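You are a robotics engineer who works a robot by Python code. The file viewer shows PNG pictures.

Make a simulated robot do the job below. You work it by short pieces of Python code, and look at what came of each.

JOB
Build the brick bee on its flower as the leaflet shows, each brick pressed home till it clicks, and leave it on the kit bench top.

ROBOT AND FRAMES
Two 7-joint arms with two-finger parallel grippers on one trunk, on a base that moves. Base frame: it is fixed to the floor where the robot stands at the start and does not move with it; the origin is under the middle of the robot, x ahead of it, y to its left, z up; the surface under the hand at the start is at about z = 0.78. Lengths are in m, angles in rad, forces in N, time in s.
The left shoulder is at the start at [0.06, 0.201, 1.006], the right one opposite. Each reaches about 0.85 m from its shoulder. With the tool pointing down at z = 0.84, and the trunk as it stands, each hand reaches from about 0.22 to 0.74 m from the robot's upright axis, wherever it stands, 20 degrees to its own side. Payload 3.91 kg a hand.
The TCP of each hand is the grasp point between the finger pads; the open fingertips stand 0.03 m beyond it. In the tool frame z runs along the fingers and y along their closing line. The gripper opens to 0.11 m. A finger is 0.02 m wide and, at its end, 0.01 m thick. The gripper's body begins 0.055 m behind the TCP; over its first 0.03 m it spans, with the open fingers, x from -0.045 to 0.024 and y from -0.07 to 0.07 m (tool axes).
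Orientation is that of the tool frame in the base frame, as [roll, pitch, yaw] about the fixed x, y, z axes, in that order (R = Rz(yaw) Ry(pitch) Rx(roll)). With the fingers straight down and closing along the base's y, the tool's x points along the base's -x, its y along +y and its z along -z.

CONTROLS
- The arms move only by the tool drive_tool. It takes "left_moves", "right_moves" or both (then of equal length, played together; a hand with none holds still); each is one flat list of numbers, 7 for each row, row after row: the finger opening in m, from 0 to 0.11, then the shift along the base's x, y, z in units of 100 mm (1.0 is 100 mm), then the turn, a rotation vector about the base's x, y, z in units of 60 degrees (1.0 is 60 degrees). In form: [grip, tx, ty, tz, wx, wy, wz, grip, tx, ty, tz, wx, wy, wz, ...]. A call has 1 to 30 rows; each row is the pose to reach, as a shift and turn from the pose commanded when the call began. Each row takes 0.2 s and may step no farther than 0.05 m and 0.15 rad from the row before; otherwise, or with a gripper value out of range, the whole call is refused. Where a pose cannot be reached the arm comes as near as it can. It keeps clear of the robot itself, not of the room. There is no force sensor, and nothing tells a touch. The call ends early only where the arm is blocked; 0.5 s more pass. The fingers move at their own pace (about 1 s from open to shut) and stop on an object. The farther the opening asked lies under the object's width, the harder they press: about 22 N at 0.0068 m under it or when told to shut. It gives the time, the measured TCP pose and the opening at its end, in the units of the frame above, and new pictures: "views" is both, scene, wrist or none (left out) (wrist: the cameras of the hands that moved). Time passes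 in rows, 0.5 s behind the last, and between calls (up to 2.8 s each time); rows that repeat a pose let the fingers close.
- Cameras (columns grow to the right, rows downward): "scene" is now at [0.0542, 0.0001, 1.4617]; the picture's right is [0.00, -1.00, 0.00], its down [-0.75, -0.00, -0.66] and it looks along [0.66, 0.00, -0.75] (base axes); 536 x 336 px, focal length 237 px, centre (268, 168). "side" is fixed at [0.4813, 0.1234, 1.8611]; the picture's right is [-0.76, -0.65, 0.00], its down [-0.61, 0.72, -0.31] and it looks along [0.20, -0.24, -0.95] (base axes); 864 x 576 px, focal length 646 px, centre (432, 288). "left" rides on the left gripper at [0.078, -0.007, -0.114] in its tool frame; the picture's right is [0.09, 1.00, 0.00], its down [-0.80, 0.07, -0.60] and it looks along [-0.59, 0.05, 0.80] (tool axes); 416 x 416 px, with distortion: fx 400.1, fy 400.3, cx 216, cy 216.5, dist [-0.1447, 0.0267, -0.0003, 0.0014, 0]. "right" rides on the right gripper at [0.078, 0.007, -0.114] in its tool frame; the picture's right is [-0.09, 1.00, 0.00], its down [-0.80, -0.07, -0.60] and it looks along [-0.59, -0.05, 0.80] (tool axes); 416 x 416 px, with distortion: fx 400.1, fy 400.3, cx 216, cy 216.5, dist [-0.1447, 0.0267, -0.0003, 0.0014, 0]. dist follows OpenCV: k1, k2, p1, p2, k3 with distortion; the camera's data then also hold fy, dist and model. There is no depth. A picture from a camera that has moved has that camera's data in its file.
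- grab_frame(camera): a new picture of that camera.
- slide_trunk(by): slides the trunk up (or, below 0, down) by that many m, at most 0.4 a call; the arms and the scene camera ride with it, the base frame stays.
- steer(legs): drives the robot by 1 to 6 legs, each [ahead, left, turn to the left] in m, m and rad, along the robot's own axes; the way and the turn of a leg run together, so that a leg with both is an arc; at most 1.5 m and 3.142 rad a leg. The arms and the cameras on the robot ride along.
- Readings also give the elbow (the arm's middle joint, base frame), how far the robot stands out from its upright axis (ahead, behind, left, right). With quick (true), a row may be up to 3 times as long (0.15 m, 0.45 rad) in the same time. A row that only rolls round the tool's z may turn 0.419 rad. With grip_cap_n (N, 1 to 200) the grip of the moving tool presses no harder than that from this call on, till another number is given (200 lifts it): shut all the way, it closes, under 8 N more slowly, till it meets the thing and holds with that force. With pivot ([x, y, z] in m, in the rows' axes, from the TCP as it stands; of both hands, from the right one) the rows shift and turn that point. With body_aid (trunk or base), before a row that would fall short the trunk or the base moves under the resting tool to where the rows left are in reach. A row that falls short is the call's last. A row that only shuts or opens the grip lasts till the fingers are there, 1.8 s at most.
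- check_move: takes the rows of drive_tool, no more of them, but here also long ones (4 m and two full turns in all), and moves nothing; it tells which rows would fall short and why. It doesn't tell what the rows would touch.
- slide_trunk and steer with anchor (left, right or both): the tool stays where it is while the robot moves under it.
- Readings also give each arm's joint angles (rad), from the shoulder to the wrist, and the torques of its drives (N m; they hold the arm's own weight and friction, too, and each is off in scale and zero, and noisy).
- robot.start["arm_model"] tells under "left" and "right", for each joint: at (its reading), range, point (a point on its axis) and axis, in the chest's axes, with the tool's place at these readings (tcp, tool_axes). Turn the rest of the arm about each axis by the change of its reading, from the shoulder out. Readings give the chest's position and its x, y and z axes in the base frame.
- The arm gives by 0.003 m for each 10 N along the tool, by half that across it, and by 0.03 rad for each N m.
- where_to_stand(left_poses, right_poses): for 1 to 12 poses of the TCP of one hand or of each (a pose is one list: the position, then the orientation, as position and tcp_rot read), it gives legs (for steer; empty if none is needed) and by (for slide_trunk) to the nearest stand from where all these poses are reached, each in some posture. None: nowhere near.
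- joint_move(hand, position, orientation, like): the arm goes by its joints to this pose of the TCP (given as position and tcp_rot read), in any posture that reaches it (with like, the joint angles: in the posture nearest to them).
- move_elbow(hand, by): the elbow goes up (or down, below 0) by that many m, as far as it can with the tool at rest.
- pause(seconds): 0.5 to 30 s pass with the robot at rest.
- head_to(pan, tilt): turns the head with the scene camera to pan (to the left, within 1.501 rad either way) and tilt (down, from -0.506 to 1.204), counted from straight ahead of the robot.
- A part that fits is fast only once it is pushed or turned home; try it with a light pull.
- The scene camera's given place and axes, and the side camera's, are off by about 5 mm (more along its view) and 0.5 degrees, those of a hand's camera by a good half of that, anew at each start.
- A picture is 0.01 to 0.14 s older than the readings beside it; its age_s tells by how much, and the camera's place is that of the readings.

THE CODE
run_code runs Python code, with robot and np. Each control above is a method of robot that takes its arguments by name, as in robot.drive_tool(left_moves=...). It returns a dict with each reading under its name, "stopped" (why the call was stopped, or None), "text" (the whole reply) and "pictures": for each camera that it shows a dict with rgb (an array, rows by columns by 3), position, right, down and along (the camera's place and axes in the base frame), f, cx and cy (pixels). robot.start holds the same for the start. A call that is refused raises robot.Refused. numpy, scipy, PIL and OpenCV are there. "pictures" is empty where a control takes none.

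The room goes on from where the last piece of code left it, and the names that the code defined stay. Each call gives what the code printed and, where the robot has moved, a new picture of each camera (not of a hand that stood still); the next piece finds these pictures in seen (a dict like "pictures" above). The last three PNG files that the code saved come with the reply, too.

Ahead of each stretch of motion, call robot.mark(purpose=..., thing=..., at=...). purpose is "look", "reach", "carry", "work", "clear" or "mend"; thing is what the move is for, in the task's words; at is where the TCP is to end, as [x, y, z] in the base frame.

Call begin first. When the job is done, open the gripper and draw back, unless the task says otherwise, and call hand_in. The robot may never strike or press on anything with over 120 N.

Request:
begin()

```text
The code runs in /workdir/runs/start0.
t: 0.0
left_position: [0.4123, 0.3601, 1.0763]
left_tcp_rot: [3.141, -0.002, 3.141]
left_gripper_width: 0.11
left_joint angles: [-0.005, 0.131, -0.178, 1.51, -0.325, 1.449, -0.14]
left_joint torques: [-3.5, -7.78, 1.9, -6.33, 0.12, 0.03, 0.04]
left_elbow: [0.1053, 0.3165, 1.3204]
right_position: [0.3987, -0.385, 1.073]
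right_tcp_rot: [3.141, -0.002, -3.141]
right_gripper_width: 0.1102
right_joint angles: [-0.023, 0.103, -0.278, 1.525, -0.312, 1.433, -0.222]
right_joint torques: [-3.0, -7.8, 2.51, -5.74, 0.01, 0.02, -0.05]
right_elbow: [0.093, -0.3161, 1.3215]
trunk travel left (down, up): [-0.45, 0.14]
robot x, y, heading: [0.0006, 0.0003, 0.001]
stands out: [0.457, 0.287, 0.429, 0.454]
chest position: [-0.0003, 0.0001, 1.006]
chest axes: [[1.0, 0.0, -0.0013], [0.0, 1.0, 0.0], [0.0013, 0.0, 1.0]]
head pan, tilt: [0.002, 0.848]
at 0 s; pictures: scene, right, left, side
```

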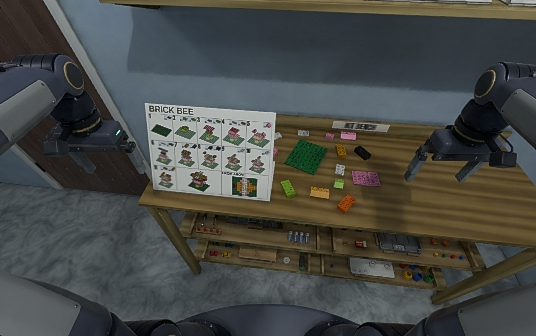

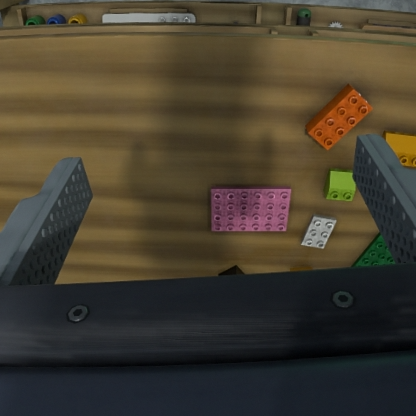

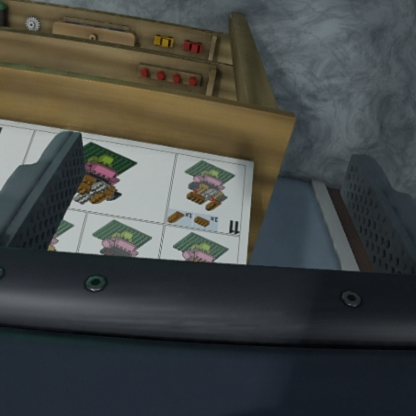

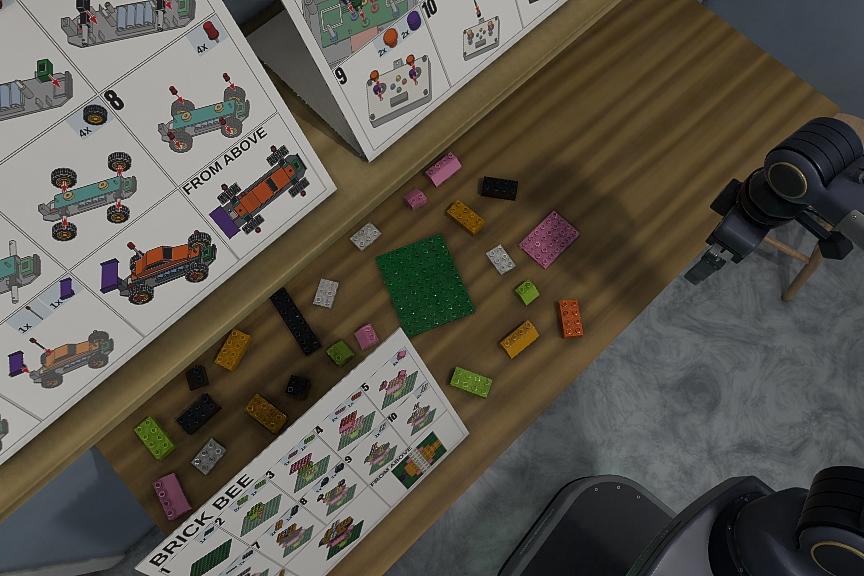

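```python
import numpy as np, cv2
from PIL import Image
print(robot.start.keys())
P=robot.start['pictures']
for k,v in P.items():
    print(k,{kk:(vv if kk!='rgb' else vv.shape) for kk,vv in v.items()})
print(robot.start['arm_model'])
def save(name,rgb,box=None,s=1,interp=cv2.INTER_CUBIC):
    a=np.asarray(rgb)
    if box is not None:
        x0,y0,x1,y1=box; a=a[y0:y1,x0:x1]
    a=cv2.resize(a,None,fx=s,fy=s,interpolation=interp)
    Image.fromarray(a.astype(np.uint8)).save(name)
save('a.png',P['scene']['rgb'],(135,95,285,210),8)
save('b.png',P['side']['rgb'],(120,310,480,576),4)
save('c.png',P['side']['rgb'],(120,130,600,540),3)
```

```text
dict_keys(['stopped', 'text', 't', 'left_position', 'left_tcp_rot', 'left_gripper_width', 'left_joint angles', 'left_joint torques', 'left_elbow', 'right_position', 'right_tcp_rot', 'right_gripper_width', 'right_joint angles', 'right_joint torques', 'right_elbow', 'trunk travel left (down, up)', 'robot x, y, heading', 'stands out', 'chest position', 'chest axes', 'head pan, tilt', 'pictures', 'arm_model'])
scene {'position': array([5.4200e-02, 1.0000e-04, 1.4617e+00]), 'right': array([ 0.0015, -1.    ,  0.    ]), 'down': array([-0.7511, -0.0011, -0.6601]), 'along': array([ 0.6601,  0.001 , -0.7511]), 'f': 236.6, 'cx': 268.0, 'cy': 168.0, 'age_s': 0.036, 'rgb': (336, 536, 3)}
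right {'position': array([ 0.3198, -0.3791,  1.1899]), 'right': array([0.0894, 0.996 , 0.001 ]), 'down': array([ 0.8004, -0.0725,  0.5952]), 'along': array([ 0.5928, -0.0524, -0.8036]), 'f': 400.1, 'cx': 216.0, 'cy': 216.5, 'fy': 400.3, 'dist': array([-0.1447,  0.0267, -0.0003,  0.0014,  0.    ]), 'model': 'radial', 'age_s': 0.045, 'rgb': (416, 416, 3)}
left {'position': array([0.3339, 0.3522, 1.1896]), 'right': array([-8.89e-02,  9.96e-01, -3.00e-04]), 'down': array([0.8021, 0.0718, 0.5928]), 'along': array([ 0.5904,  0.0524, -0.8054]), 'f': 400.1, 'cx': 216.0, 'cy': 216.5, 'fy': 400.3, 'dist': array([-0.1447,  0.0267, -0.0003,  0.0014,  0.    ]), 'model': 'radial', 'age_s': 0.022, 'rgb': (416, 416, 3)}
side {'position': array([0.4813, 0.1234, 1.8611]), 'right': array([-0.7631, -0.6462,  0.    ]), 'down': array([-0.6136,  0.7246, -0.3136]), 'along': array([ 0.2027, -0.2393, -0.9495]), 'f': 646.3, 'cx': 432.0, 'cy': 288.0, 'age_s': 0.021, 'rgb': (576, 864, 3)}
{'left': {'at': [-0.00471, 0.13003, -0.1775, 1.51041, -0.32428, 1.44775, -0.13963], 'range': [[-2.25147, 2.25147], [-1.46608, 2.05949], [-2.56563, 2.56563], [0.03491, 2.6529], [-2.86234, 2.86234], [-2.00713, 2.00713], [-3.00197, 3.00197]], 'point': [[0.0589, 0.1463, -0.1509], [0.0587, 0.2014, 0.0003], [0.0717, 0.2359, 0.0948], [0.1021, 0.3162, 0.3153], [0.2002, 0.33, 0.3032], [0.4088, 0.3593, 0.2775], [0.4089, 0.3593, 0.2075]], 'axis': [[-0.0013, 0.3429, 0.9394], [0.0052, 0.9393, -0.3429], [-0.1284, -0.3395, -0.9318], [-0.1701, 0.9332, -0.3165], [-0.983, -0.1381, 0.121], [-0.1392, 0.9903, -0.0003], [-0.0017, 0.0001, 1.0]], 'slides': [False, False, False, False, False, False, False], 'tcp': [0.4091, 0.3593, 0.0725], 'tool_axes': [[-1.0, 0.0, -0.0017], [0.0, 1.0, -0.0001], [0.0017, -0.0001, -1.0]]}, 'right': {'at': [-0.02217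, 0.10385, -0.27768, 1.52507, -0.31294, 1.43257, -0.22235], 'range': [[-2.25147, 2.25147], [-1.46608, 2.05949], [-2.56563, 2.56563], [0.03491, 2.6529], [-2.86234, 2.86234], [-2.00713, 2.00713], [-3.00197, 3.00197]], 'point': [[0.0589, -0.1462, -0.1509], [0.0587, -0.2014, 0.0003], [0.069, -0.2357, 0.0951], [0.0932, -0.3159, 0.3164], [0.1897, -0.3377, 0.3028], [0.3947, -0.3842, 0.274], [0.3948, -0.3842, 0.204]], 'axis': [[0.0013, 0.3429, -0.9394], [-0.0226, 0.9392, 0.3428], [0.1023, -0.3389, 0.9353], [0.251, 0.9186, 0.3054], [0.9663, -0.2187, -0.1361], [0.2209, 0.9753, 0.0004], [0.0018, 0.0, -1.0]], 'slides': [False, False, False, False, False, False, False], 'tcp': [0.3951, -0.3841, 0.069], 'tool_axes': [[-1.0, 0.0004, -0.0018], [0.0004, 1.0, 0.0], [0.0018, 0.0, -1.0]]}}
at 0 s; pictures: a.png, b.png, c.png
```

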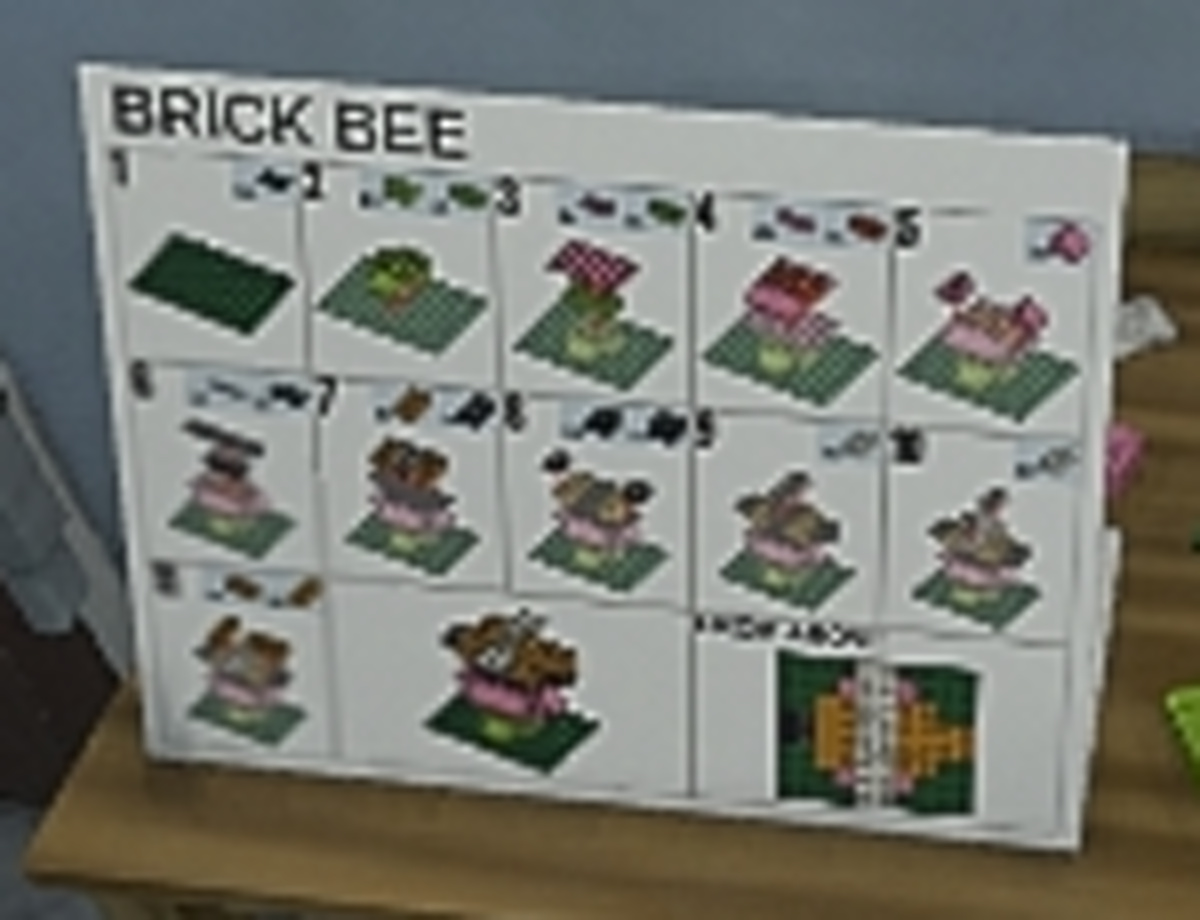

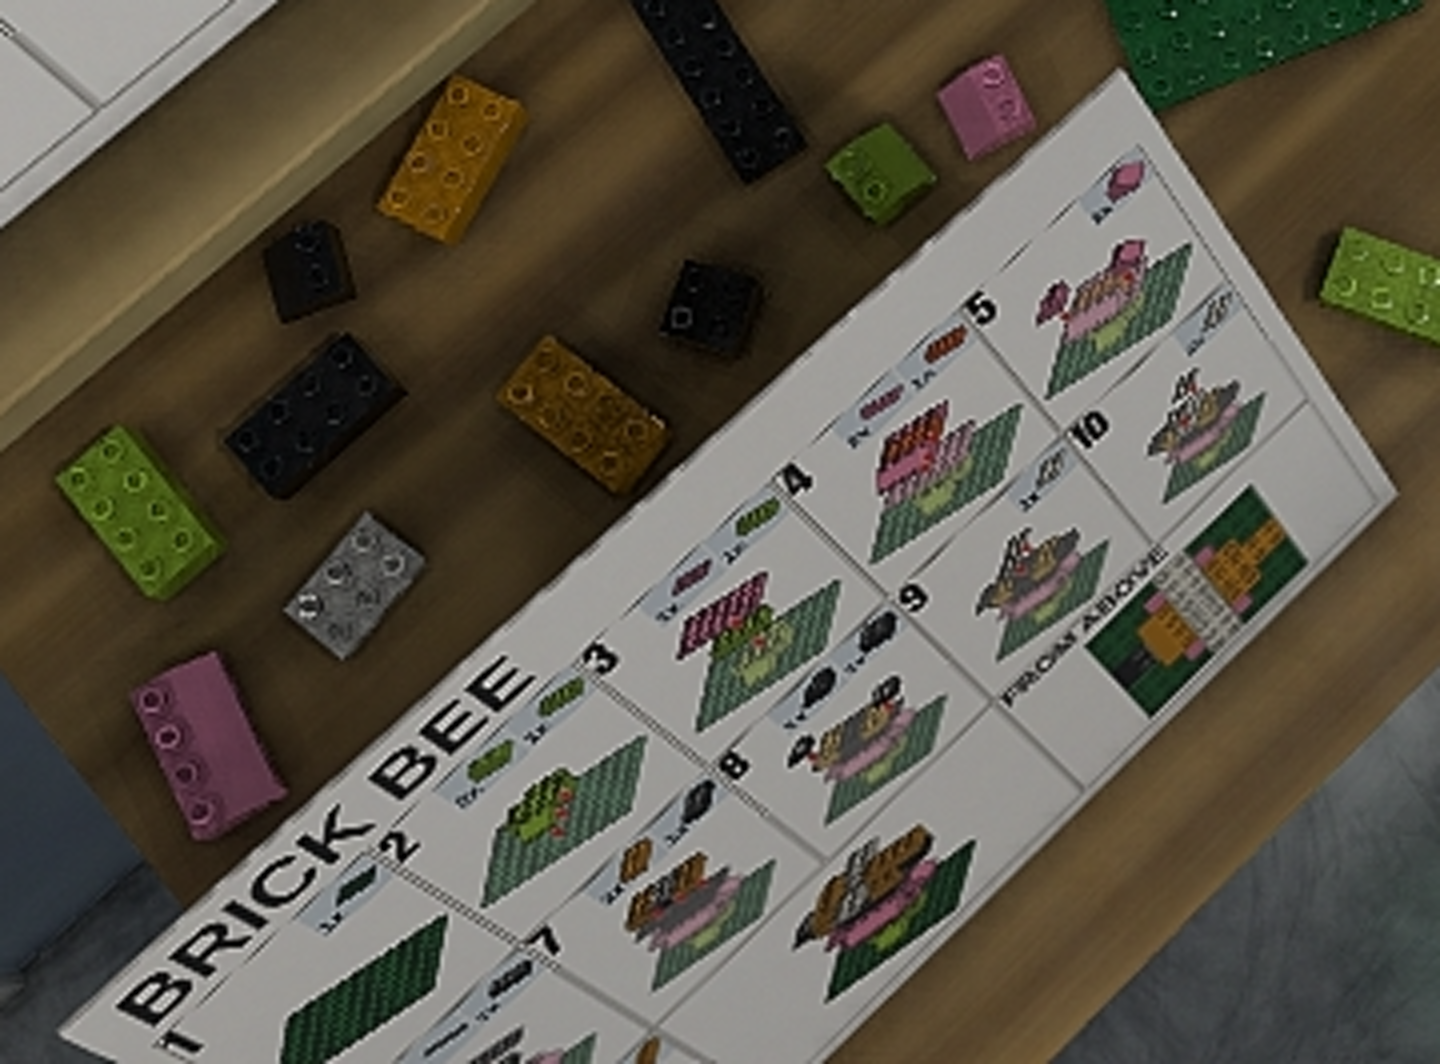

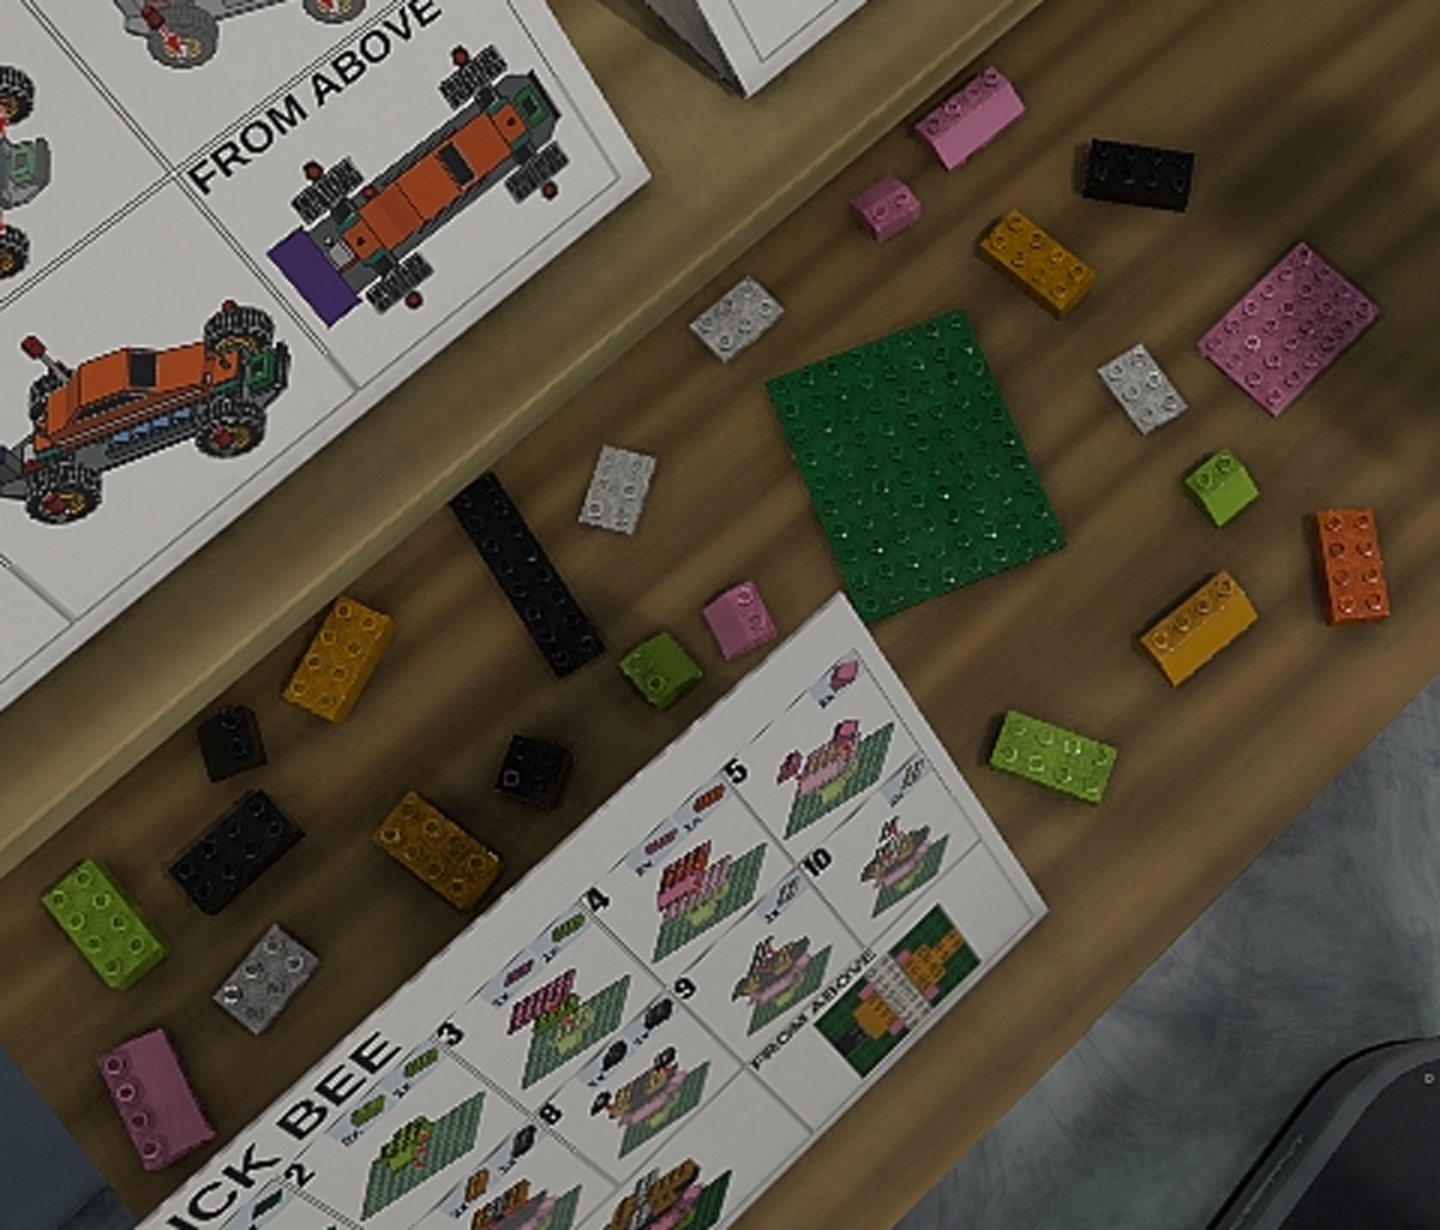

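```python
from scipy.spatial.transform import Rotation as Rot
def Kd(c):
    K=np.array([[c['f'],0,c['cx']],[0,c.get('fy',c['f']),c['cy']],[0,0,1.]])
    return K,np.array(c.get('dist',np.zeros(5)),float)
def Rc(c):
    M=np.array([c['right'],c['down'],c['along']],float).T
    U,_,Vt=np.linalg.svd(M); return U@Vt
def ray(c,uv):
    K,d=Kd(c)
    p=cv2.undistortPointsIter(np.array(uv,float).reshape(-1,1,2),K,d,None,None,(3,30,1e-9)).reshape(-1,2)
    v=np.c_[p,np.ones(len(p))]@Rc(c).T
    return v/np.linalg.norm(v,axis=1,keepdims=True)
def onz(c,uv,z):
    v=ray(c,uv); o=np.array(c['position'])
    r=o+v*((z-o[2])/v[:,2])[:,None]
    return r[0] if np.ndim(uv)==1 else r
def proj(c,X):
    X=np.array(X,float); one=X.ndim==1; X=X.reshape(-1,3)
    q=(X-np.array(c['position']))@Rc(c)
    x=q[:,0]/q[:,2]; y=q[:,1]/q[:,2]
    K,d=Kd(c); r2=x*x+y*y
    k=1+d[0]*r2+d[1]*r2**2+d[4]*r2**3
    xd=x*k+2*d[2]*x*y+d[3]*(r2+2*x*x); yd=y*k+d[2]*(r2+2*y*y)+2*d[3]*x*y
    r=np.c_[K[0,0]*xd+K[0,2],K[1,1]*yd+K[1,2]]
    return r[0] if one else r
def tri(obs):
    A=np.zeros((3,3));b=np.zeros(3);L=[]
    for c,uv in obs:
        v=ray(c,uv)[0];o=np.array(c['position']);M=np.eye(3)-np.outer(v,v);A+=M;b+=M@o;L.append((M,o))
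    X=np.linalg.solve(A,b)
    return X,[float(np.linalg.norm(M@(X-o))) for M,o in L]
np.set_printoptions(precision=4,suppress=True,linewidth=160)
S,D,Rr,Ll=P['scene'],P['side'],P['right'],P['left']
print('TR',tri([(S,(135+1127/8,95+142/8)),(D,(120+1120/4,310+68/4))]))
print('BR',tri([(S,(135+1080/8,95+850/8)),(D,(120+1398/4,310+493/4))]))
print('TL',tri([(S,(135+80/8,95+66/8)),(D,(120+58/4,310+1032/4))]))
print('BL',tri([(S,(135+148/8,95+760/8)),(Ll,(253,161))]))
print('pink plate',tri([(S,(366,178)),(D,(549.5,239.5)),(Rr,(250,210))]))
print('orange',tri([(S,(346,203)),(D,(570.5,318)),(Rr,(340,116))]))
save('a.png',P['scene']['rgb'],(260,100,420,230),8)
save('b.png',P['scene']['rgb'],None,2.5)
save('c.png',P['right']['rgb'],None,3)
```

```text
TR (array([ 0.6561, -0.02  ,  1.0309]), [0.003088550061607571, 0.0030885500616075158])
BR (array([ 0.5038, -0.002 ,  0.7761]), [0.004183297904492896, 0.004183297904492878])
TL (array([0.7039, 0.4002, 1.0327]), [0.007549057715834599, 0.007549057715834478])
BL (array([0.5602, 0.4168, 0.7635]), [0.0004949655586530622, 0.0004949655586529079])
pink plate (array([ 0.611 , -0.3614,  0.7778]), [0.004305827816090658, 0.003515122301102648, 0.0053122015415055365])
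orange (array([ 0.4933, -0.2608,  0.7864]), [0.0018611335382301448, 0.0005682643889756414, 0.0018262198372095229])
at 0 s; pictures: a.png, b.png, c.png
```

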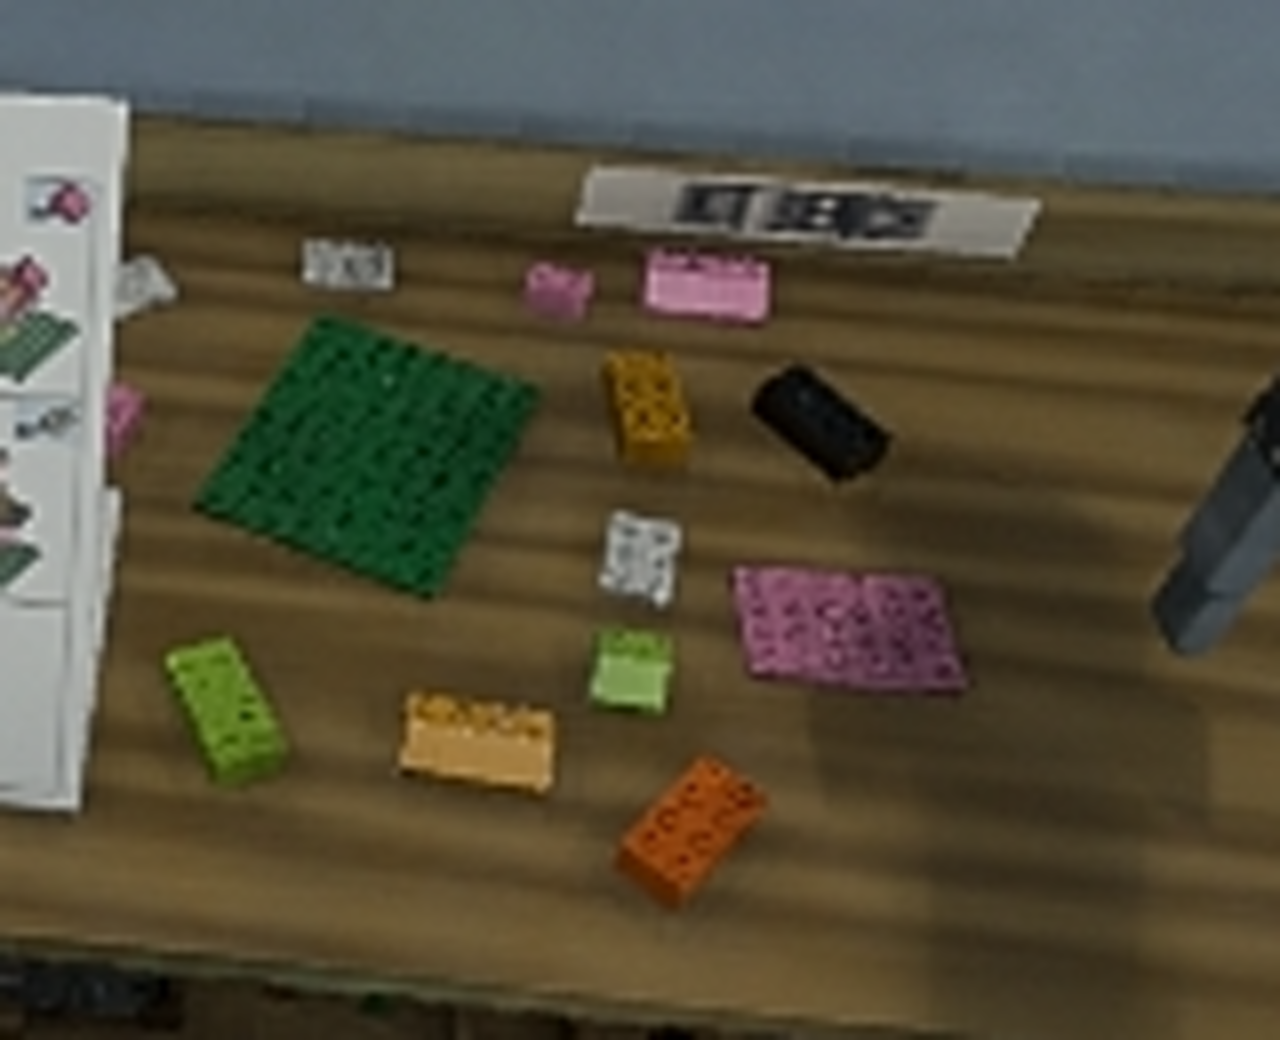

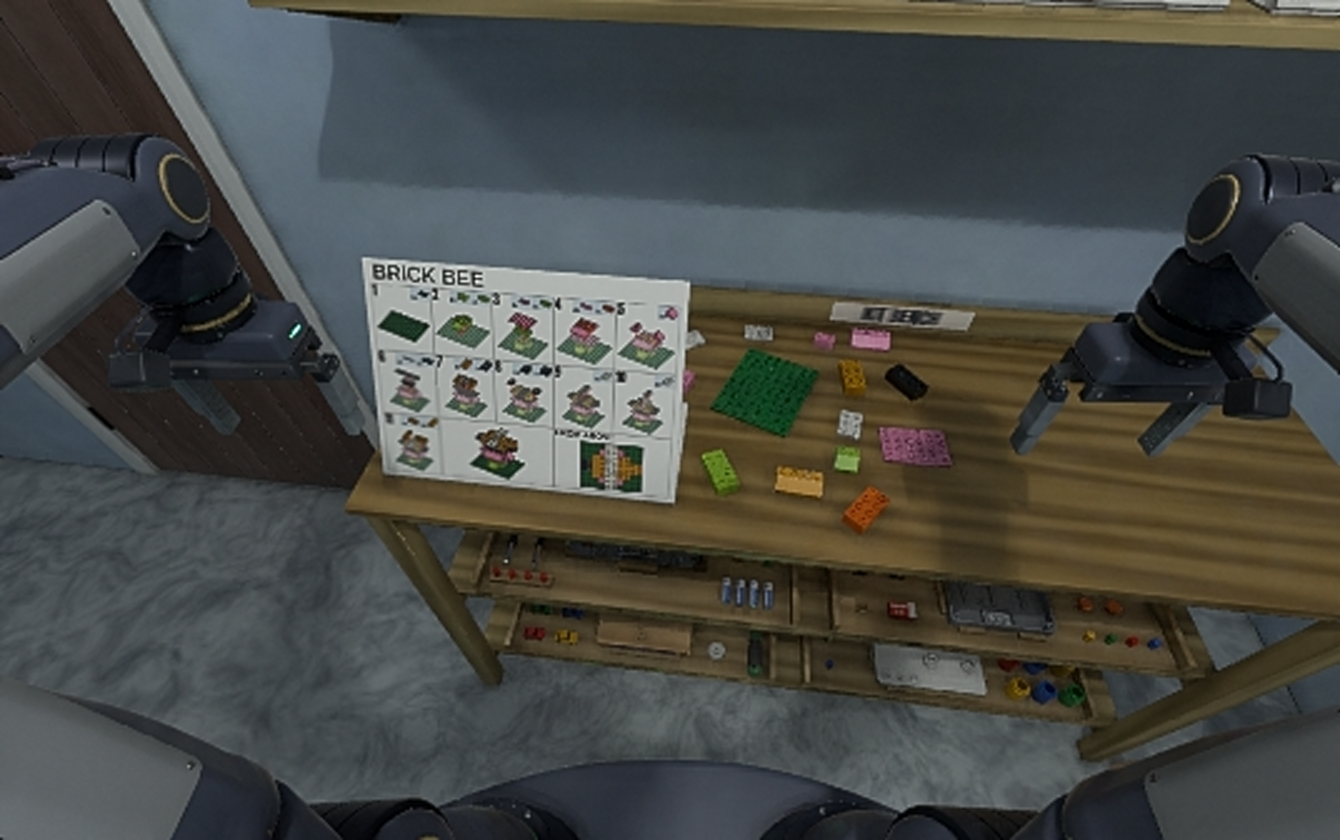

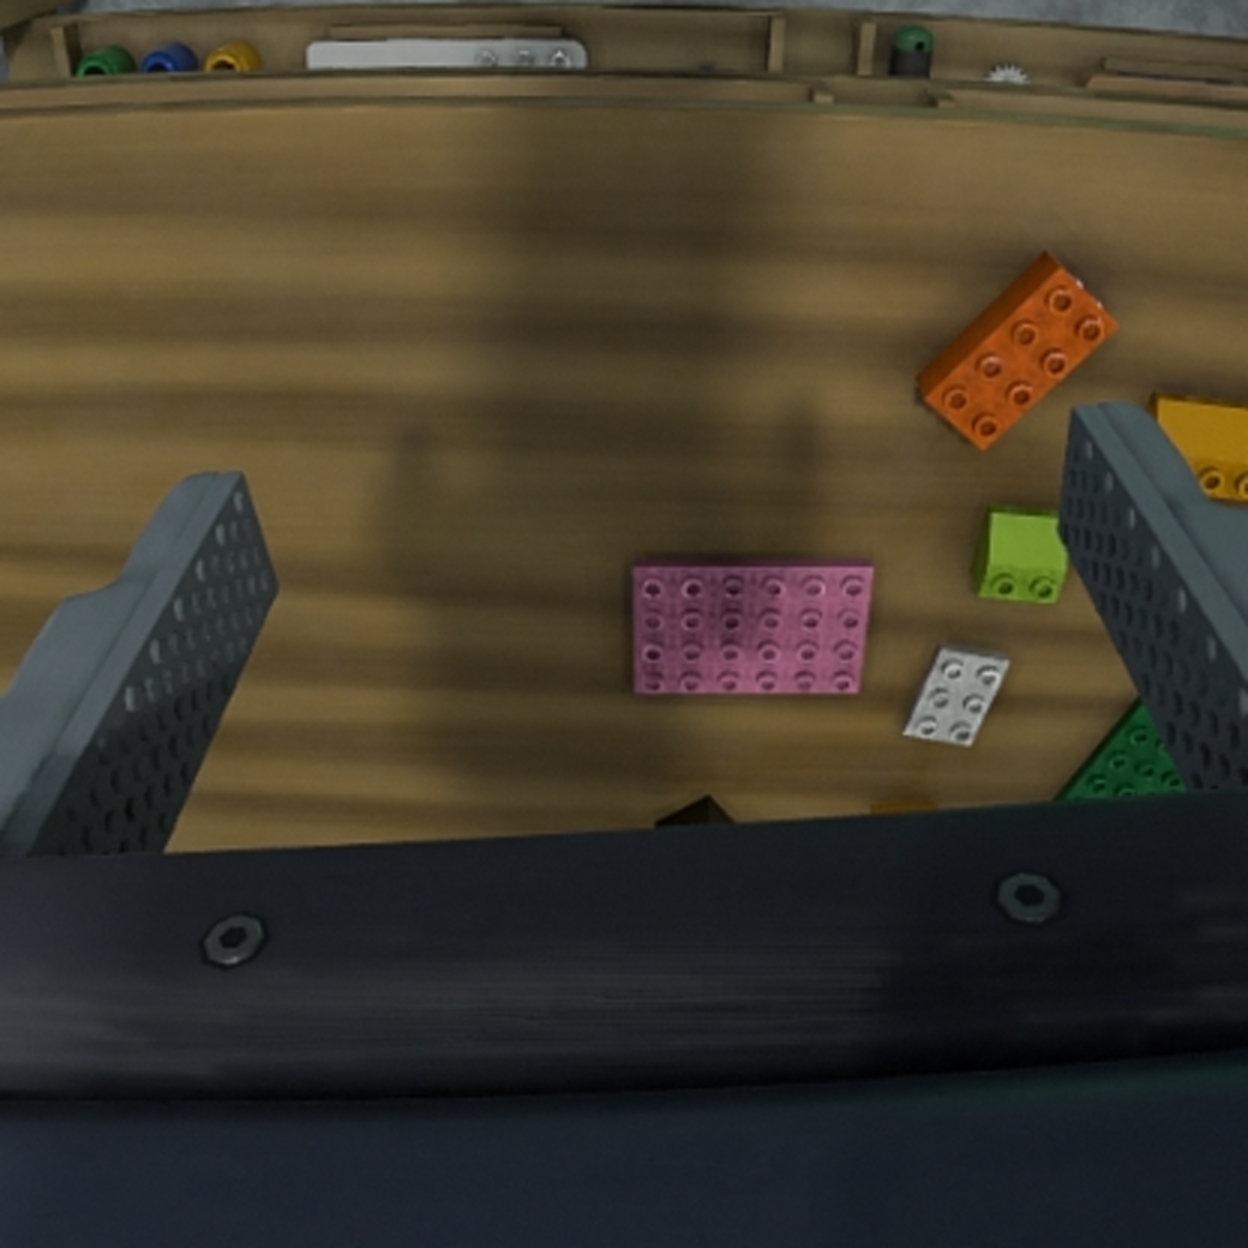

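```python
save('a.png',P['left']['rgb'][::-1,::-1],(140,140,416,300),5)
save('b.png',P['side']['rgb'],None,1.7)
zt=0.77
bricks_side={'pinkslope4_R':(443,169),'pink2_R':(415,199),'black24_R':(499,187),'yellow24_R':(465,217),'pinkplate':(549,239),'white_R':(500,259),'limeslope_R':(527,292),'orange':(570,318),'yellowslope4':(519,339),'lime24_R':(471,382),'green':(425,285),'white_far':(365,236),'white_mid':(326,293),'blackplate':(295,321),'pinkslope2_L':(366,336),'limeslope_L':(340,353),'yellow24_L1':(232,349),'black22':(298,386),'yellow24_L2':(266,413),'blackslope':(197,377),'black24_L':(198,414),'white_L':(208,456),'lime24_L':(154,437),'pinkslope4_L':(171,496)}
for k,v in bricks_side.items(): print(k,onz(D,v,zt+0.015))
print('bench front scene',onz(S,[(139,204),(536,245)],zt))
print('bench front side',onz(D,[(346,560),(690,250)],zt))
print('bench left side',onz(D,[(93,447),(166,535)],zt))
print('bench back scene',onz(S,[(280,126),(430,136)],zt))
```

```text
pinkslope4_R [ 0.8465 -0.3396  0.785 ]
pink2_R [ 0.8461 -0.259   0.785 ]
black24_R [ 0.7436 -0.378   0.785 ]
yellow24_R [ 0.7531 -0.2904  0.785 ]
pinkplate [ 0.6104 -0.3546  0.785 ]
white_R [ 0.6538 -0.2675  0.785 ]
limeslope_R [ 0.5794 -0.2496  0.785 ]
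orange [ 0.4939 -0.2602  0.785 ]
yellowslope4 [ 0.5382 -0.1739  0.785 ]
lime24_R [ 0.5542 -0.0636  0.785 ]
green [ 0.724  -0.1441  0.785 ]
white_far [ 0.8669 -0.1451  0.785 ]
white_mid [ 0.8465 -0.021   0.785 ]
blackplate [0.8526 0.0506 0.785 ]
pinkslope2_L [ 0.7413 -0.0088  0.785 ]
limeslope_L [0.7551 0.0417 0.785 ]
yellow24_L1 [0.8999 0.1553 0.785 ]
black22 [0.7704 0.1283 0.785 ]
yellow24_L2 [0.7796 0.1946 0.785 ]
blackslope [0.9102 0.2269 0.785 ]
black24_L [0.8639 0.2681 0.785 ]
white_L [0.8024 0.304  0.785 ]
lime24_L [0.8915 0.34   0.785 ]
pinkslope4_L [0.8023 0.3845 0.785 ]
bench front scene [[ 0.4969  0.4436  0.77  ]
 [ 0.3531 -0.8105  0.77  ]]
bench front side [[ 0.5277  0.2764  0.77  ]
 [ 0.4041 -0.5093  0.77  ]]
bench left side [[0.9617 0.4188 0.77  ]
 [0.7693 0.4332 0.77  ]]
bench back scene [[ 0.92   -0.0539  0.77  ]
 [ 0.8513 -0.7143  0.77  ]]
at 0 s; pictures: a.png, b.png
```

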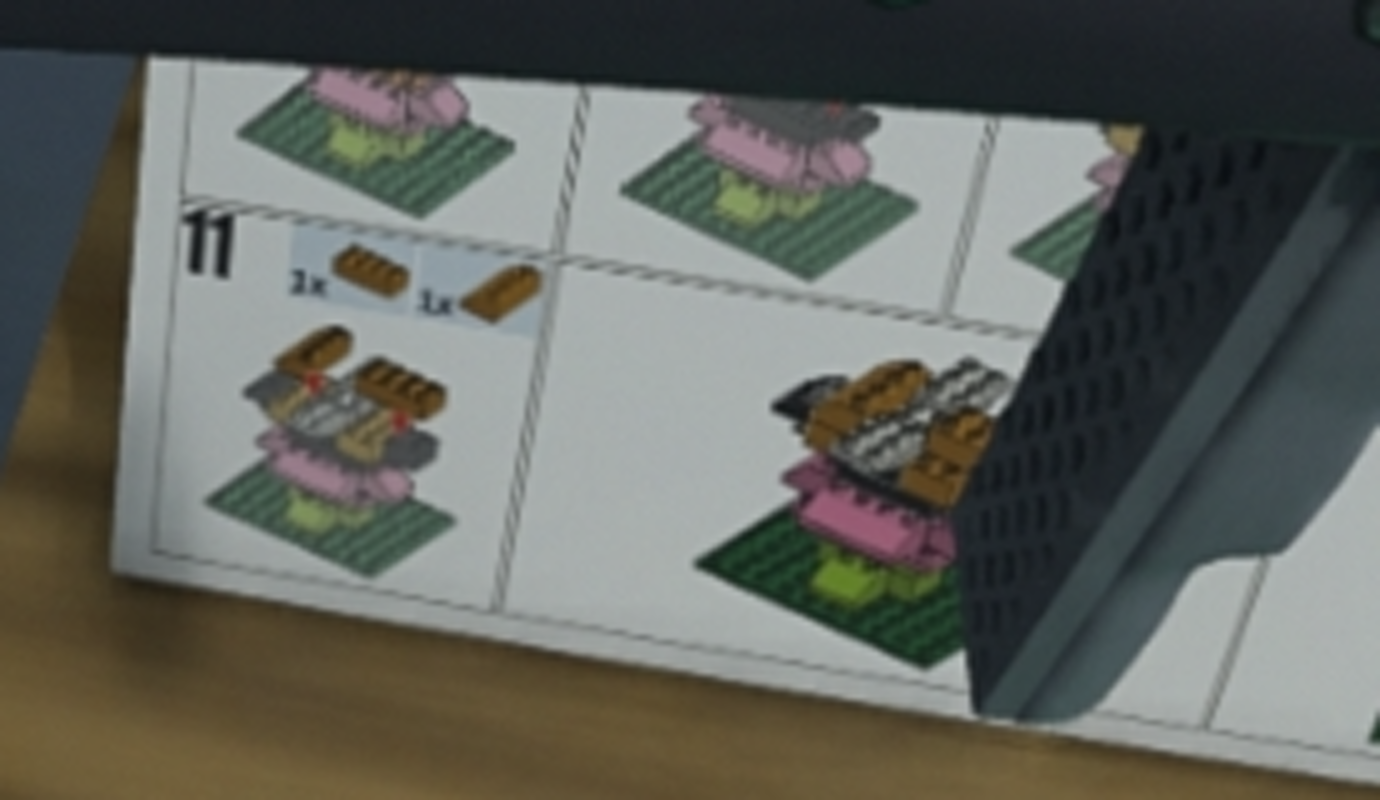

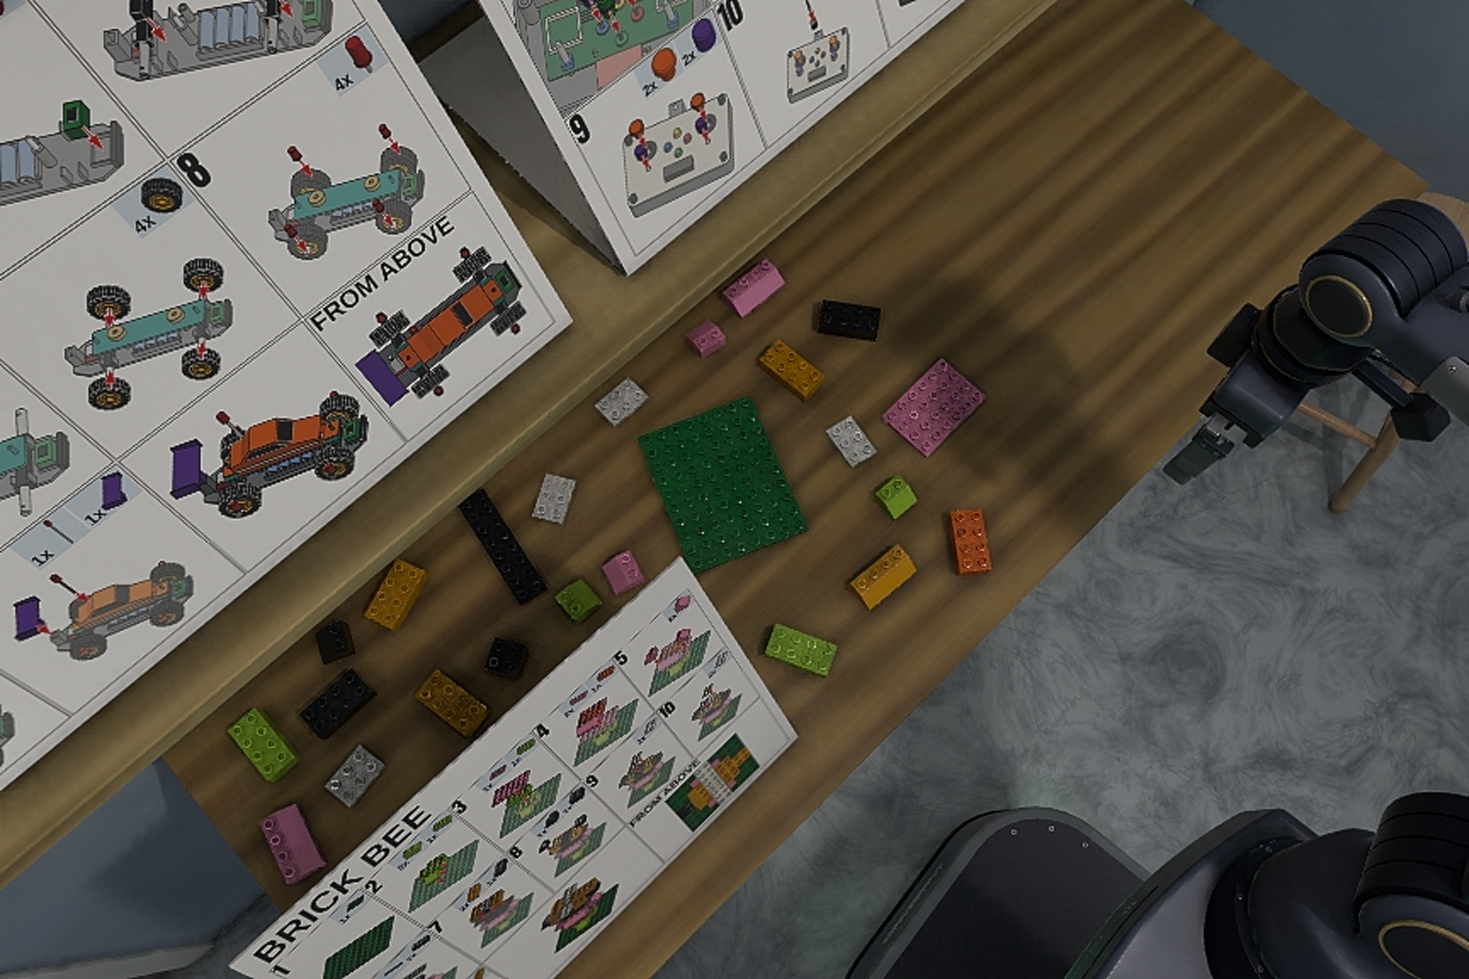

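```python
import time
def line_plane(c1,p,q,c2,pts):
    a,b=ray(c1,[p,q]); n=np.cross(a,b); o1=np.array(c1['position']);o2=np.array(c2['position'])
    v=ray(c2,pts); t=((o1-o2)@n)/(v@n); return o2+v*t[:,None]
print('shelf bottom front edge',line_plane(S,(253/2.5,6/2.5),(1340/2.5,48/2.5),D,[(0,893/1.7),(530/1.7,440/1.7),(1058/1.7,0)]))
print('shelf left end',onz(S,(253/2.5,6/2.5),1.3),onz(S,(253/2.5,6/2.5),1.35))
print('leaflet rear corner',onz(S,(135+1120/8,95+532/8),zt),onz(S,(260+120/8,100+490/8),zt))
for z in (0.15,0.25,0.35):
    print('base',z,onz(D,[(846/1.7,978/1.7),(960/1.7,830/1.7),(1020/1.7,808/1.7),(1090/1.7,825/1.7),(1150/1.7,872/1.7)],z))
print('leg foot',onz(S,[(490/2.5,684/2.5),(1088/2.5,758/2.5)],0))
print('wall-floor',onz(S,[(0,455/2.5),(350/2.5,488/2.5)],0))
for p in ([0.9,0.155,0.8],[0.77,0.13,0.8],[0.89,0.34,0.8],[0.846,-0.34,0.8]):
    try:
        r=robot.where_to_stand(left_poses=[p+[np.pi,0,np.pi]])
        print(p,r if r is None else (r['text'] if isinstance(r,dict) and 'text' in r else r))
    except Exception as e: print('err',e)
```

```text
shelf bottom front edge [[ 0.7416  0.3683  1.2926]
 [ 0.7085  0.0308  1.2903]
 [ 0.6589 -0.4083  1.2889]]
shelf left end [0.7169 0.3954 1.3   ] [0.512  0.2732 1.35  ]
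leaflet rear corner [ 0.6967 -0.0269  0.77  ] [ 0.698  -0.0269  0.77  ]
base 0.15 [[ 0.2494  0.1504  0.15  ]
 [ 0.2457 -0.1177  0.15  ]
 [ 0.196  -0.2011  0.15  ]
 [ 0.1021 -0.2486  0.15  ]
 [-0.0028 -0.2509  0.15  ]]
base 0.25 [[ 0.2629  0.1488  0.25  ]
 [ 0.2595 -0.1036  0.25  ]
 [ 0.2126 -0.1821  0.25  ]
 [ 0.1243 -0.2269  0.25  ]
 [ 0.0255 -0.229   0.25  ]]
base 0.35 [[ 0.2765  0.1472  0.35  ]
 [ 0.2732 -0.0896  0.35  ]
 [ 0.2293 -0.1632  0.35  ]
 [ 0.1465 -0.2051  0.35  ]
 [ 0.0538 -0.2071  0.35  ]]
leg foot [[ 0.5077  0.4261  0.    ]
 [ 0.3547 -0.9149  0.    ]]
wall-floor [[1.19   2.0971 0.    ]
 [1.0669 0.9578 0.    ]]
[0.9, 0.155, 0.8] legs: [[0.15, 0.075, 0.0], [0.0, 0.0, -1.047]]
by: -0.1
[0.77, 0.13, 0.8] legs: [[0.15, 0.0, 0.0], [0.0, 0.0, -0.262]]
by: 0.0
[0.89, 0.34, 0.8] legs: [[0.15, 0.225, 0.0], [0.0, 0.0, -1.047]]
by: 0.0
[0.846, -0.34, 0.8] legs: [[0.15, -0.3, 0.0], [0.0, 0.0, -1.047]]
by: 0.1
at 0 s; pictures: scene, side
```

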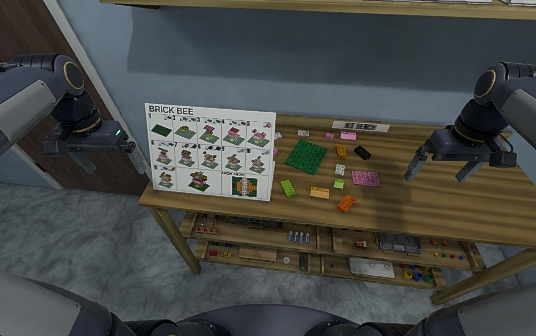

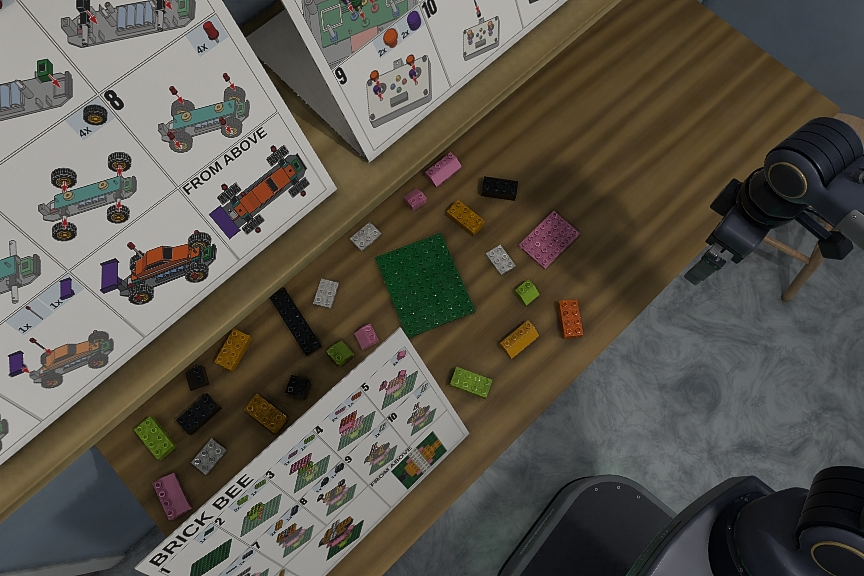

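```python
import pickle
from scipy.spatial.transform import Slerp
from scipy.interpolate import CubicSpline
ST=dict(robot.start); LOG=[]
def upd(r):
    for k,v in r.items():
        if k not in('pictures','text'): ST[k]=v
    return r
def pose(h): return np.array(ST[h+'_position'],float),Rot.from_euler('xyz',ST[h+'_tcp_rot']).as_matrix()
GR={'left':0.11,'right':0.11}
def mkrows(p0,R0,g0,wps,vmax=0.04,wmax=0.125,blend=0.04,minrows=2,vend=0.35):
    """wps: list of (p,R,g); smooth path with rounded corners -> list of (p,R,g) absolute"""
    Ps=[np.array(p0,float)]+[np.array(w[0],float) for w in wps]; Rs=[R0]+[w[1] for w in wps]; Gs=[g0]+[w[2] for w in wps]
    L=[0]
    for i in range(1,len(Ps)):
        d=np.linalg.norm(Ps[i]-Ps[i-1])/vmax; a=Rot.from_matrix(Rs[i]@Rs[i-1].T).magnitude()/wmax
        L.append(L[-1]+max(d,a,0.05))
    L=np.array(L); N=max(int(L[-1]*20),40); s=np.linspace(0,L[-1],N+1)
    pp=np.stack([np.interp(s,L,np.array(Ps)[:,k]) for k in range(3)],1)
    if len(Ps)>2 and blend>0:
        w=max(int(blend/vmax/(s[1]-s[0])),1); w=min(w,N//2-1)
        ext=np.r_[2*pp[0]-pp[w:0:-1],pp,2*pp[-1]-pp[-2:-w-2:-1]]
        ker=np.r_[np.arange(1,w+2),np.arange(w,0,-1)].astype(float); ker/=ker.sum()
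        pp=np.stack([np.convolve(ext[:,k],ker,'valid') for k in range(3)],1)
    sl=Slerp(L,Rot.from_matrix(np.array(Rs)))
    n=max(int(np.ceil(L[-1]+1.3)),minrows)
    v=np.ones(n)
    if n>=3: v[0]=0.55; v[-1]=vend
    if n>=5: v[-2]=0.8
    t=np.cumsum(v)/v.sum()*L[-1]; t=np.minimum(t,L[-1])
    return [(np.array([np.interp(x,s,pp[:,k]) for k in range(3)]),sl(x).as_matrix(),float(np.interp(x,L,Gs))) for x in t]
def flat(p0,R0,rows):
    o=[]
    for p,R,g in rows:
        o+=[float(np.clip(g,0,0.11))]+list((p-p0)*10)+list(Rot.from_matrix(R@R0.T).as_rotvec()/(np.pi/3))
    return [float(x) for x in o]
CMD={h:pose(h) for h in('left','right')}
def play(h,rows,views='none',**kw):
    r=None
    for i in range(0,len(rows),30):
        ch=rows[i:i+30]; p0,R0=CMD[h]
        r=upd(robot.drive_tool(**{h+'_moves':flat(p0,R0,ch)},views=views if i+30>=len(rows) else 'none',**kw))
        GR[h]=ch[-1][2]
        if r['stopped']:
            print('STOPPED',r['stopped'],r['text']); CMD[h]=pose(h); return r
        CMD[h]=(ch[-1][0].copy(),ch[-1][1].copy())
    LOG.append((h,CMD[h],dict(ST)))
    return r
def go(h,wps,views='none',kw={},**k):
    return play(h,mkrows(*CMD[h],GR[h],wps,**k),views,**kw)
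def err(h):
    p,R=pose(h); return (p-CMD[h][0])*1000,np.degrees(Rot.from_matrix(R@CMD[h][1].T).as_rotvec())
# camera mounts (from the start data)
MOUNT={}
for h in('left','right'):
    p,R=pose(h); c=P[h]; MOUNT[h]=(R.T@(np.array(c['position'])-p),R.T@Rc(c)); print(h,MOUNT[h])
TLc=np.array([0.704,0.400,1.032]);TRc=np.array([0.656,-0.020,1.031]);BRc=np.array([0.504,-0.002,0.773])
ea=(TRc-TLc)/np.linalg.norm(TRc-TLc); eb=(BRc-TRc); eb-=ea*(eb@ea); eb/=np.linalg.norm(eb); en=np.cross(eb,ea)
print(ea,eb,en)
def viewpose(a,b,d):
    Rcam=np.array([-ea,-eb,-en]).T
    cam=TLc+ea*a+eb*(b-d*0.31)+en*d
    R=Rcam@MOUNT['left'][1].T
    return cam-R@MOUNT['left'][0],R
VP=[viewpose(*x) for x in [(0.165,0.080,0.205),(0.325,0.080,0.205),(0.315,0.163,0.205),(0.125,0.163,0.215),(0.105,0.247,0.205),(0.31,0.247,0.205)]]
for p,R in VP:
    print(p,Rot.from_matrix(R).as_euler('xyz'),[round(float((p+R@np.array(q)-TLc)@en),3) for q in [(-0.01,0.065,0.03),(-0.01,-0.065,0.03),(-0.045,0.07,-0.055),(-0.045,-0.07,-0.055)]])
print(robot.check_move(left_moves=flat(*CMD['left'],[(p,R,0.11) for p,R in VP]))['text'])
```

```text
left (array([ 0.0786, -0.0079, -0.1131]), array([[ 0.0895, -0.8009, -0.592 ],
       [ 0.996 ,  0.0726,  0.0523],
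       [ 0.0011, -0.5943,  0.8042]]))
right (array([ 0.0791,  0.006 , -0.1167]), array([[-0.09  , -0.7991, -0.5944],
       [ 0.9959, -0.0726, -0.0532],
       [-0.0006, -0.5968,  0.8024]]))
[-0.1135 -0.9935 -0.0024] [-0.5067  0.06   -0.86  ] [-0.8546  0.0965  0.5102]
[0.6179 0.2447 1.0485] [3.1002 0.3969 2.9296] [0.034, 0.04, 0.081, 0.088]
[0.5997 0.0857 1.0481] [3.1002 0.3969 2.9296] [0.034, 0.04, 0.081, 0.088]
[0.5588 0.1006 0.9767] [3.1002 0.3969 2.9296] [0.034, 0.04, 0.081, 0.088]
[0.5734 0.2902 0.985 ] [3.1002 0.3969 2.9296] [0.044, 0.05, 0.091, 0.098]
[0.5401 0.3143 0.905 ] [3.1002 0.3969 2.9296] [0.034, 0.04, 0.081, 0.088]
[0.5168 0.1106 0.9045] [3.1002 0.3969 2.9296] [0.034, 0.04, 0.081, 0.088]
every row is in reach
at 0 s; pictures: scene, side
```

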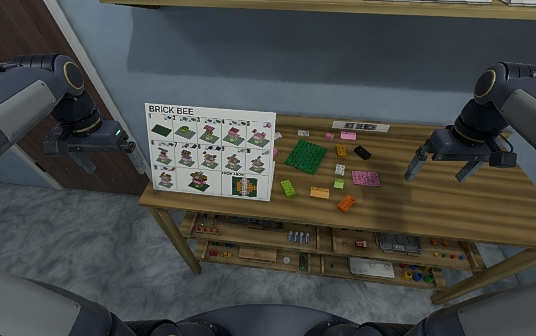

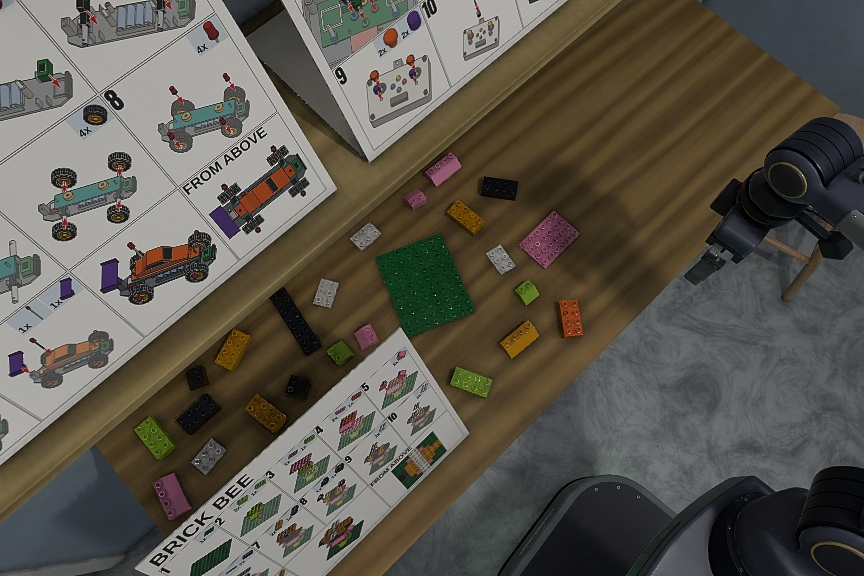

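```python
def grab(cam,n=1):
    ims=[]
    for i in range(n):
        r=robot.grab_frame(camera=cam); c=r['pictures'][cam]; ims.append(np.asarray(c['rgb'],float))
    c=dict(c); c['rgb']=np.mean(ims,0); 
    if cam in('left','right'): c['tcp']=pose(cam)
    return c
robot.mark(purpose='look',thing='leaflet',at=[float(x) for x in VP[0][0]])
r=go('left',[(VP[0][0],VP[0][1],0.11)])
print(r['text'],err('left'))
LV=[grab('left',4)]
save('a.png',np.clip(LV[0]['rgb'][::-1,::-1],0,255).astype(np.uint8),(0,130,416,416),3.5)
```

```text
t: 2.7
left_position: [0.6163, 0.2445, 1.0498]
left_tcp_rot: [3.101, 0.396, 2.934]
left_gripper_width: 0.11
left_joint angles: [-0.108, 0.525, -0.068, 1.223, -0.319, 1.021, -0.098]
left_joint torques: [-5.36, -13.4, 1.96, -6.36, 0.13, -0.52, -0.02]
left_elbow: [0.2253, 0.2865, 1.2867]
right_position: [0.3987, -0.3854, 1.0733]
right_tcp_rot: [3.141, -0.002, -3.141]
right_gripper_width: 0.1102
right_joint angles: [-0.023, 0.103, -0.278, 1.524, -0.312, 1.435, -0.222]
right_joint torques: [-2.8, -7.58, 2.32, -5.89, 0.02, 0.03, -0.06]
right_elbow: [0.093, -0.3161, 1.3215]
left joints allow a turn about the tool's z of: [3.142, -3.84]
trunk travel left (down, up): [-0.45, 0.14]
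robot x, y, heading: [0.0006, 0.0003, 0.001]
stands out: [0.648, 0.287, 0.347, 0.455]
chest position: [0.0002, -0.0002, 1.006]
chest axes: [[1.0, 0.0, -0.0018], [0.0, 1.0, 0.0003], [0.0018, -0.0003, 1.0]]
head pan, tilt: [0.002, 0.848] (array([-1.5604, -0.1733,  1.313 ]), array([-0.0284,  0.0584,  0.2342]))
at 3 s; pictures: scene, left, side, a.png
```

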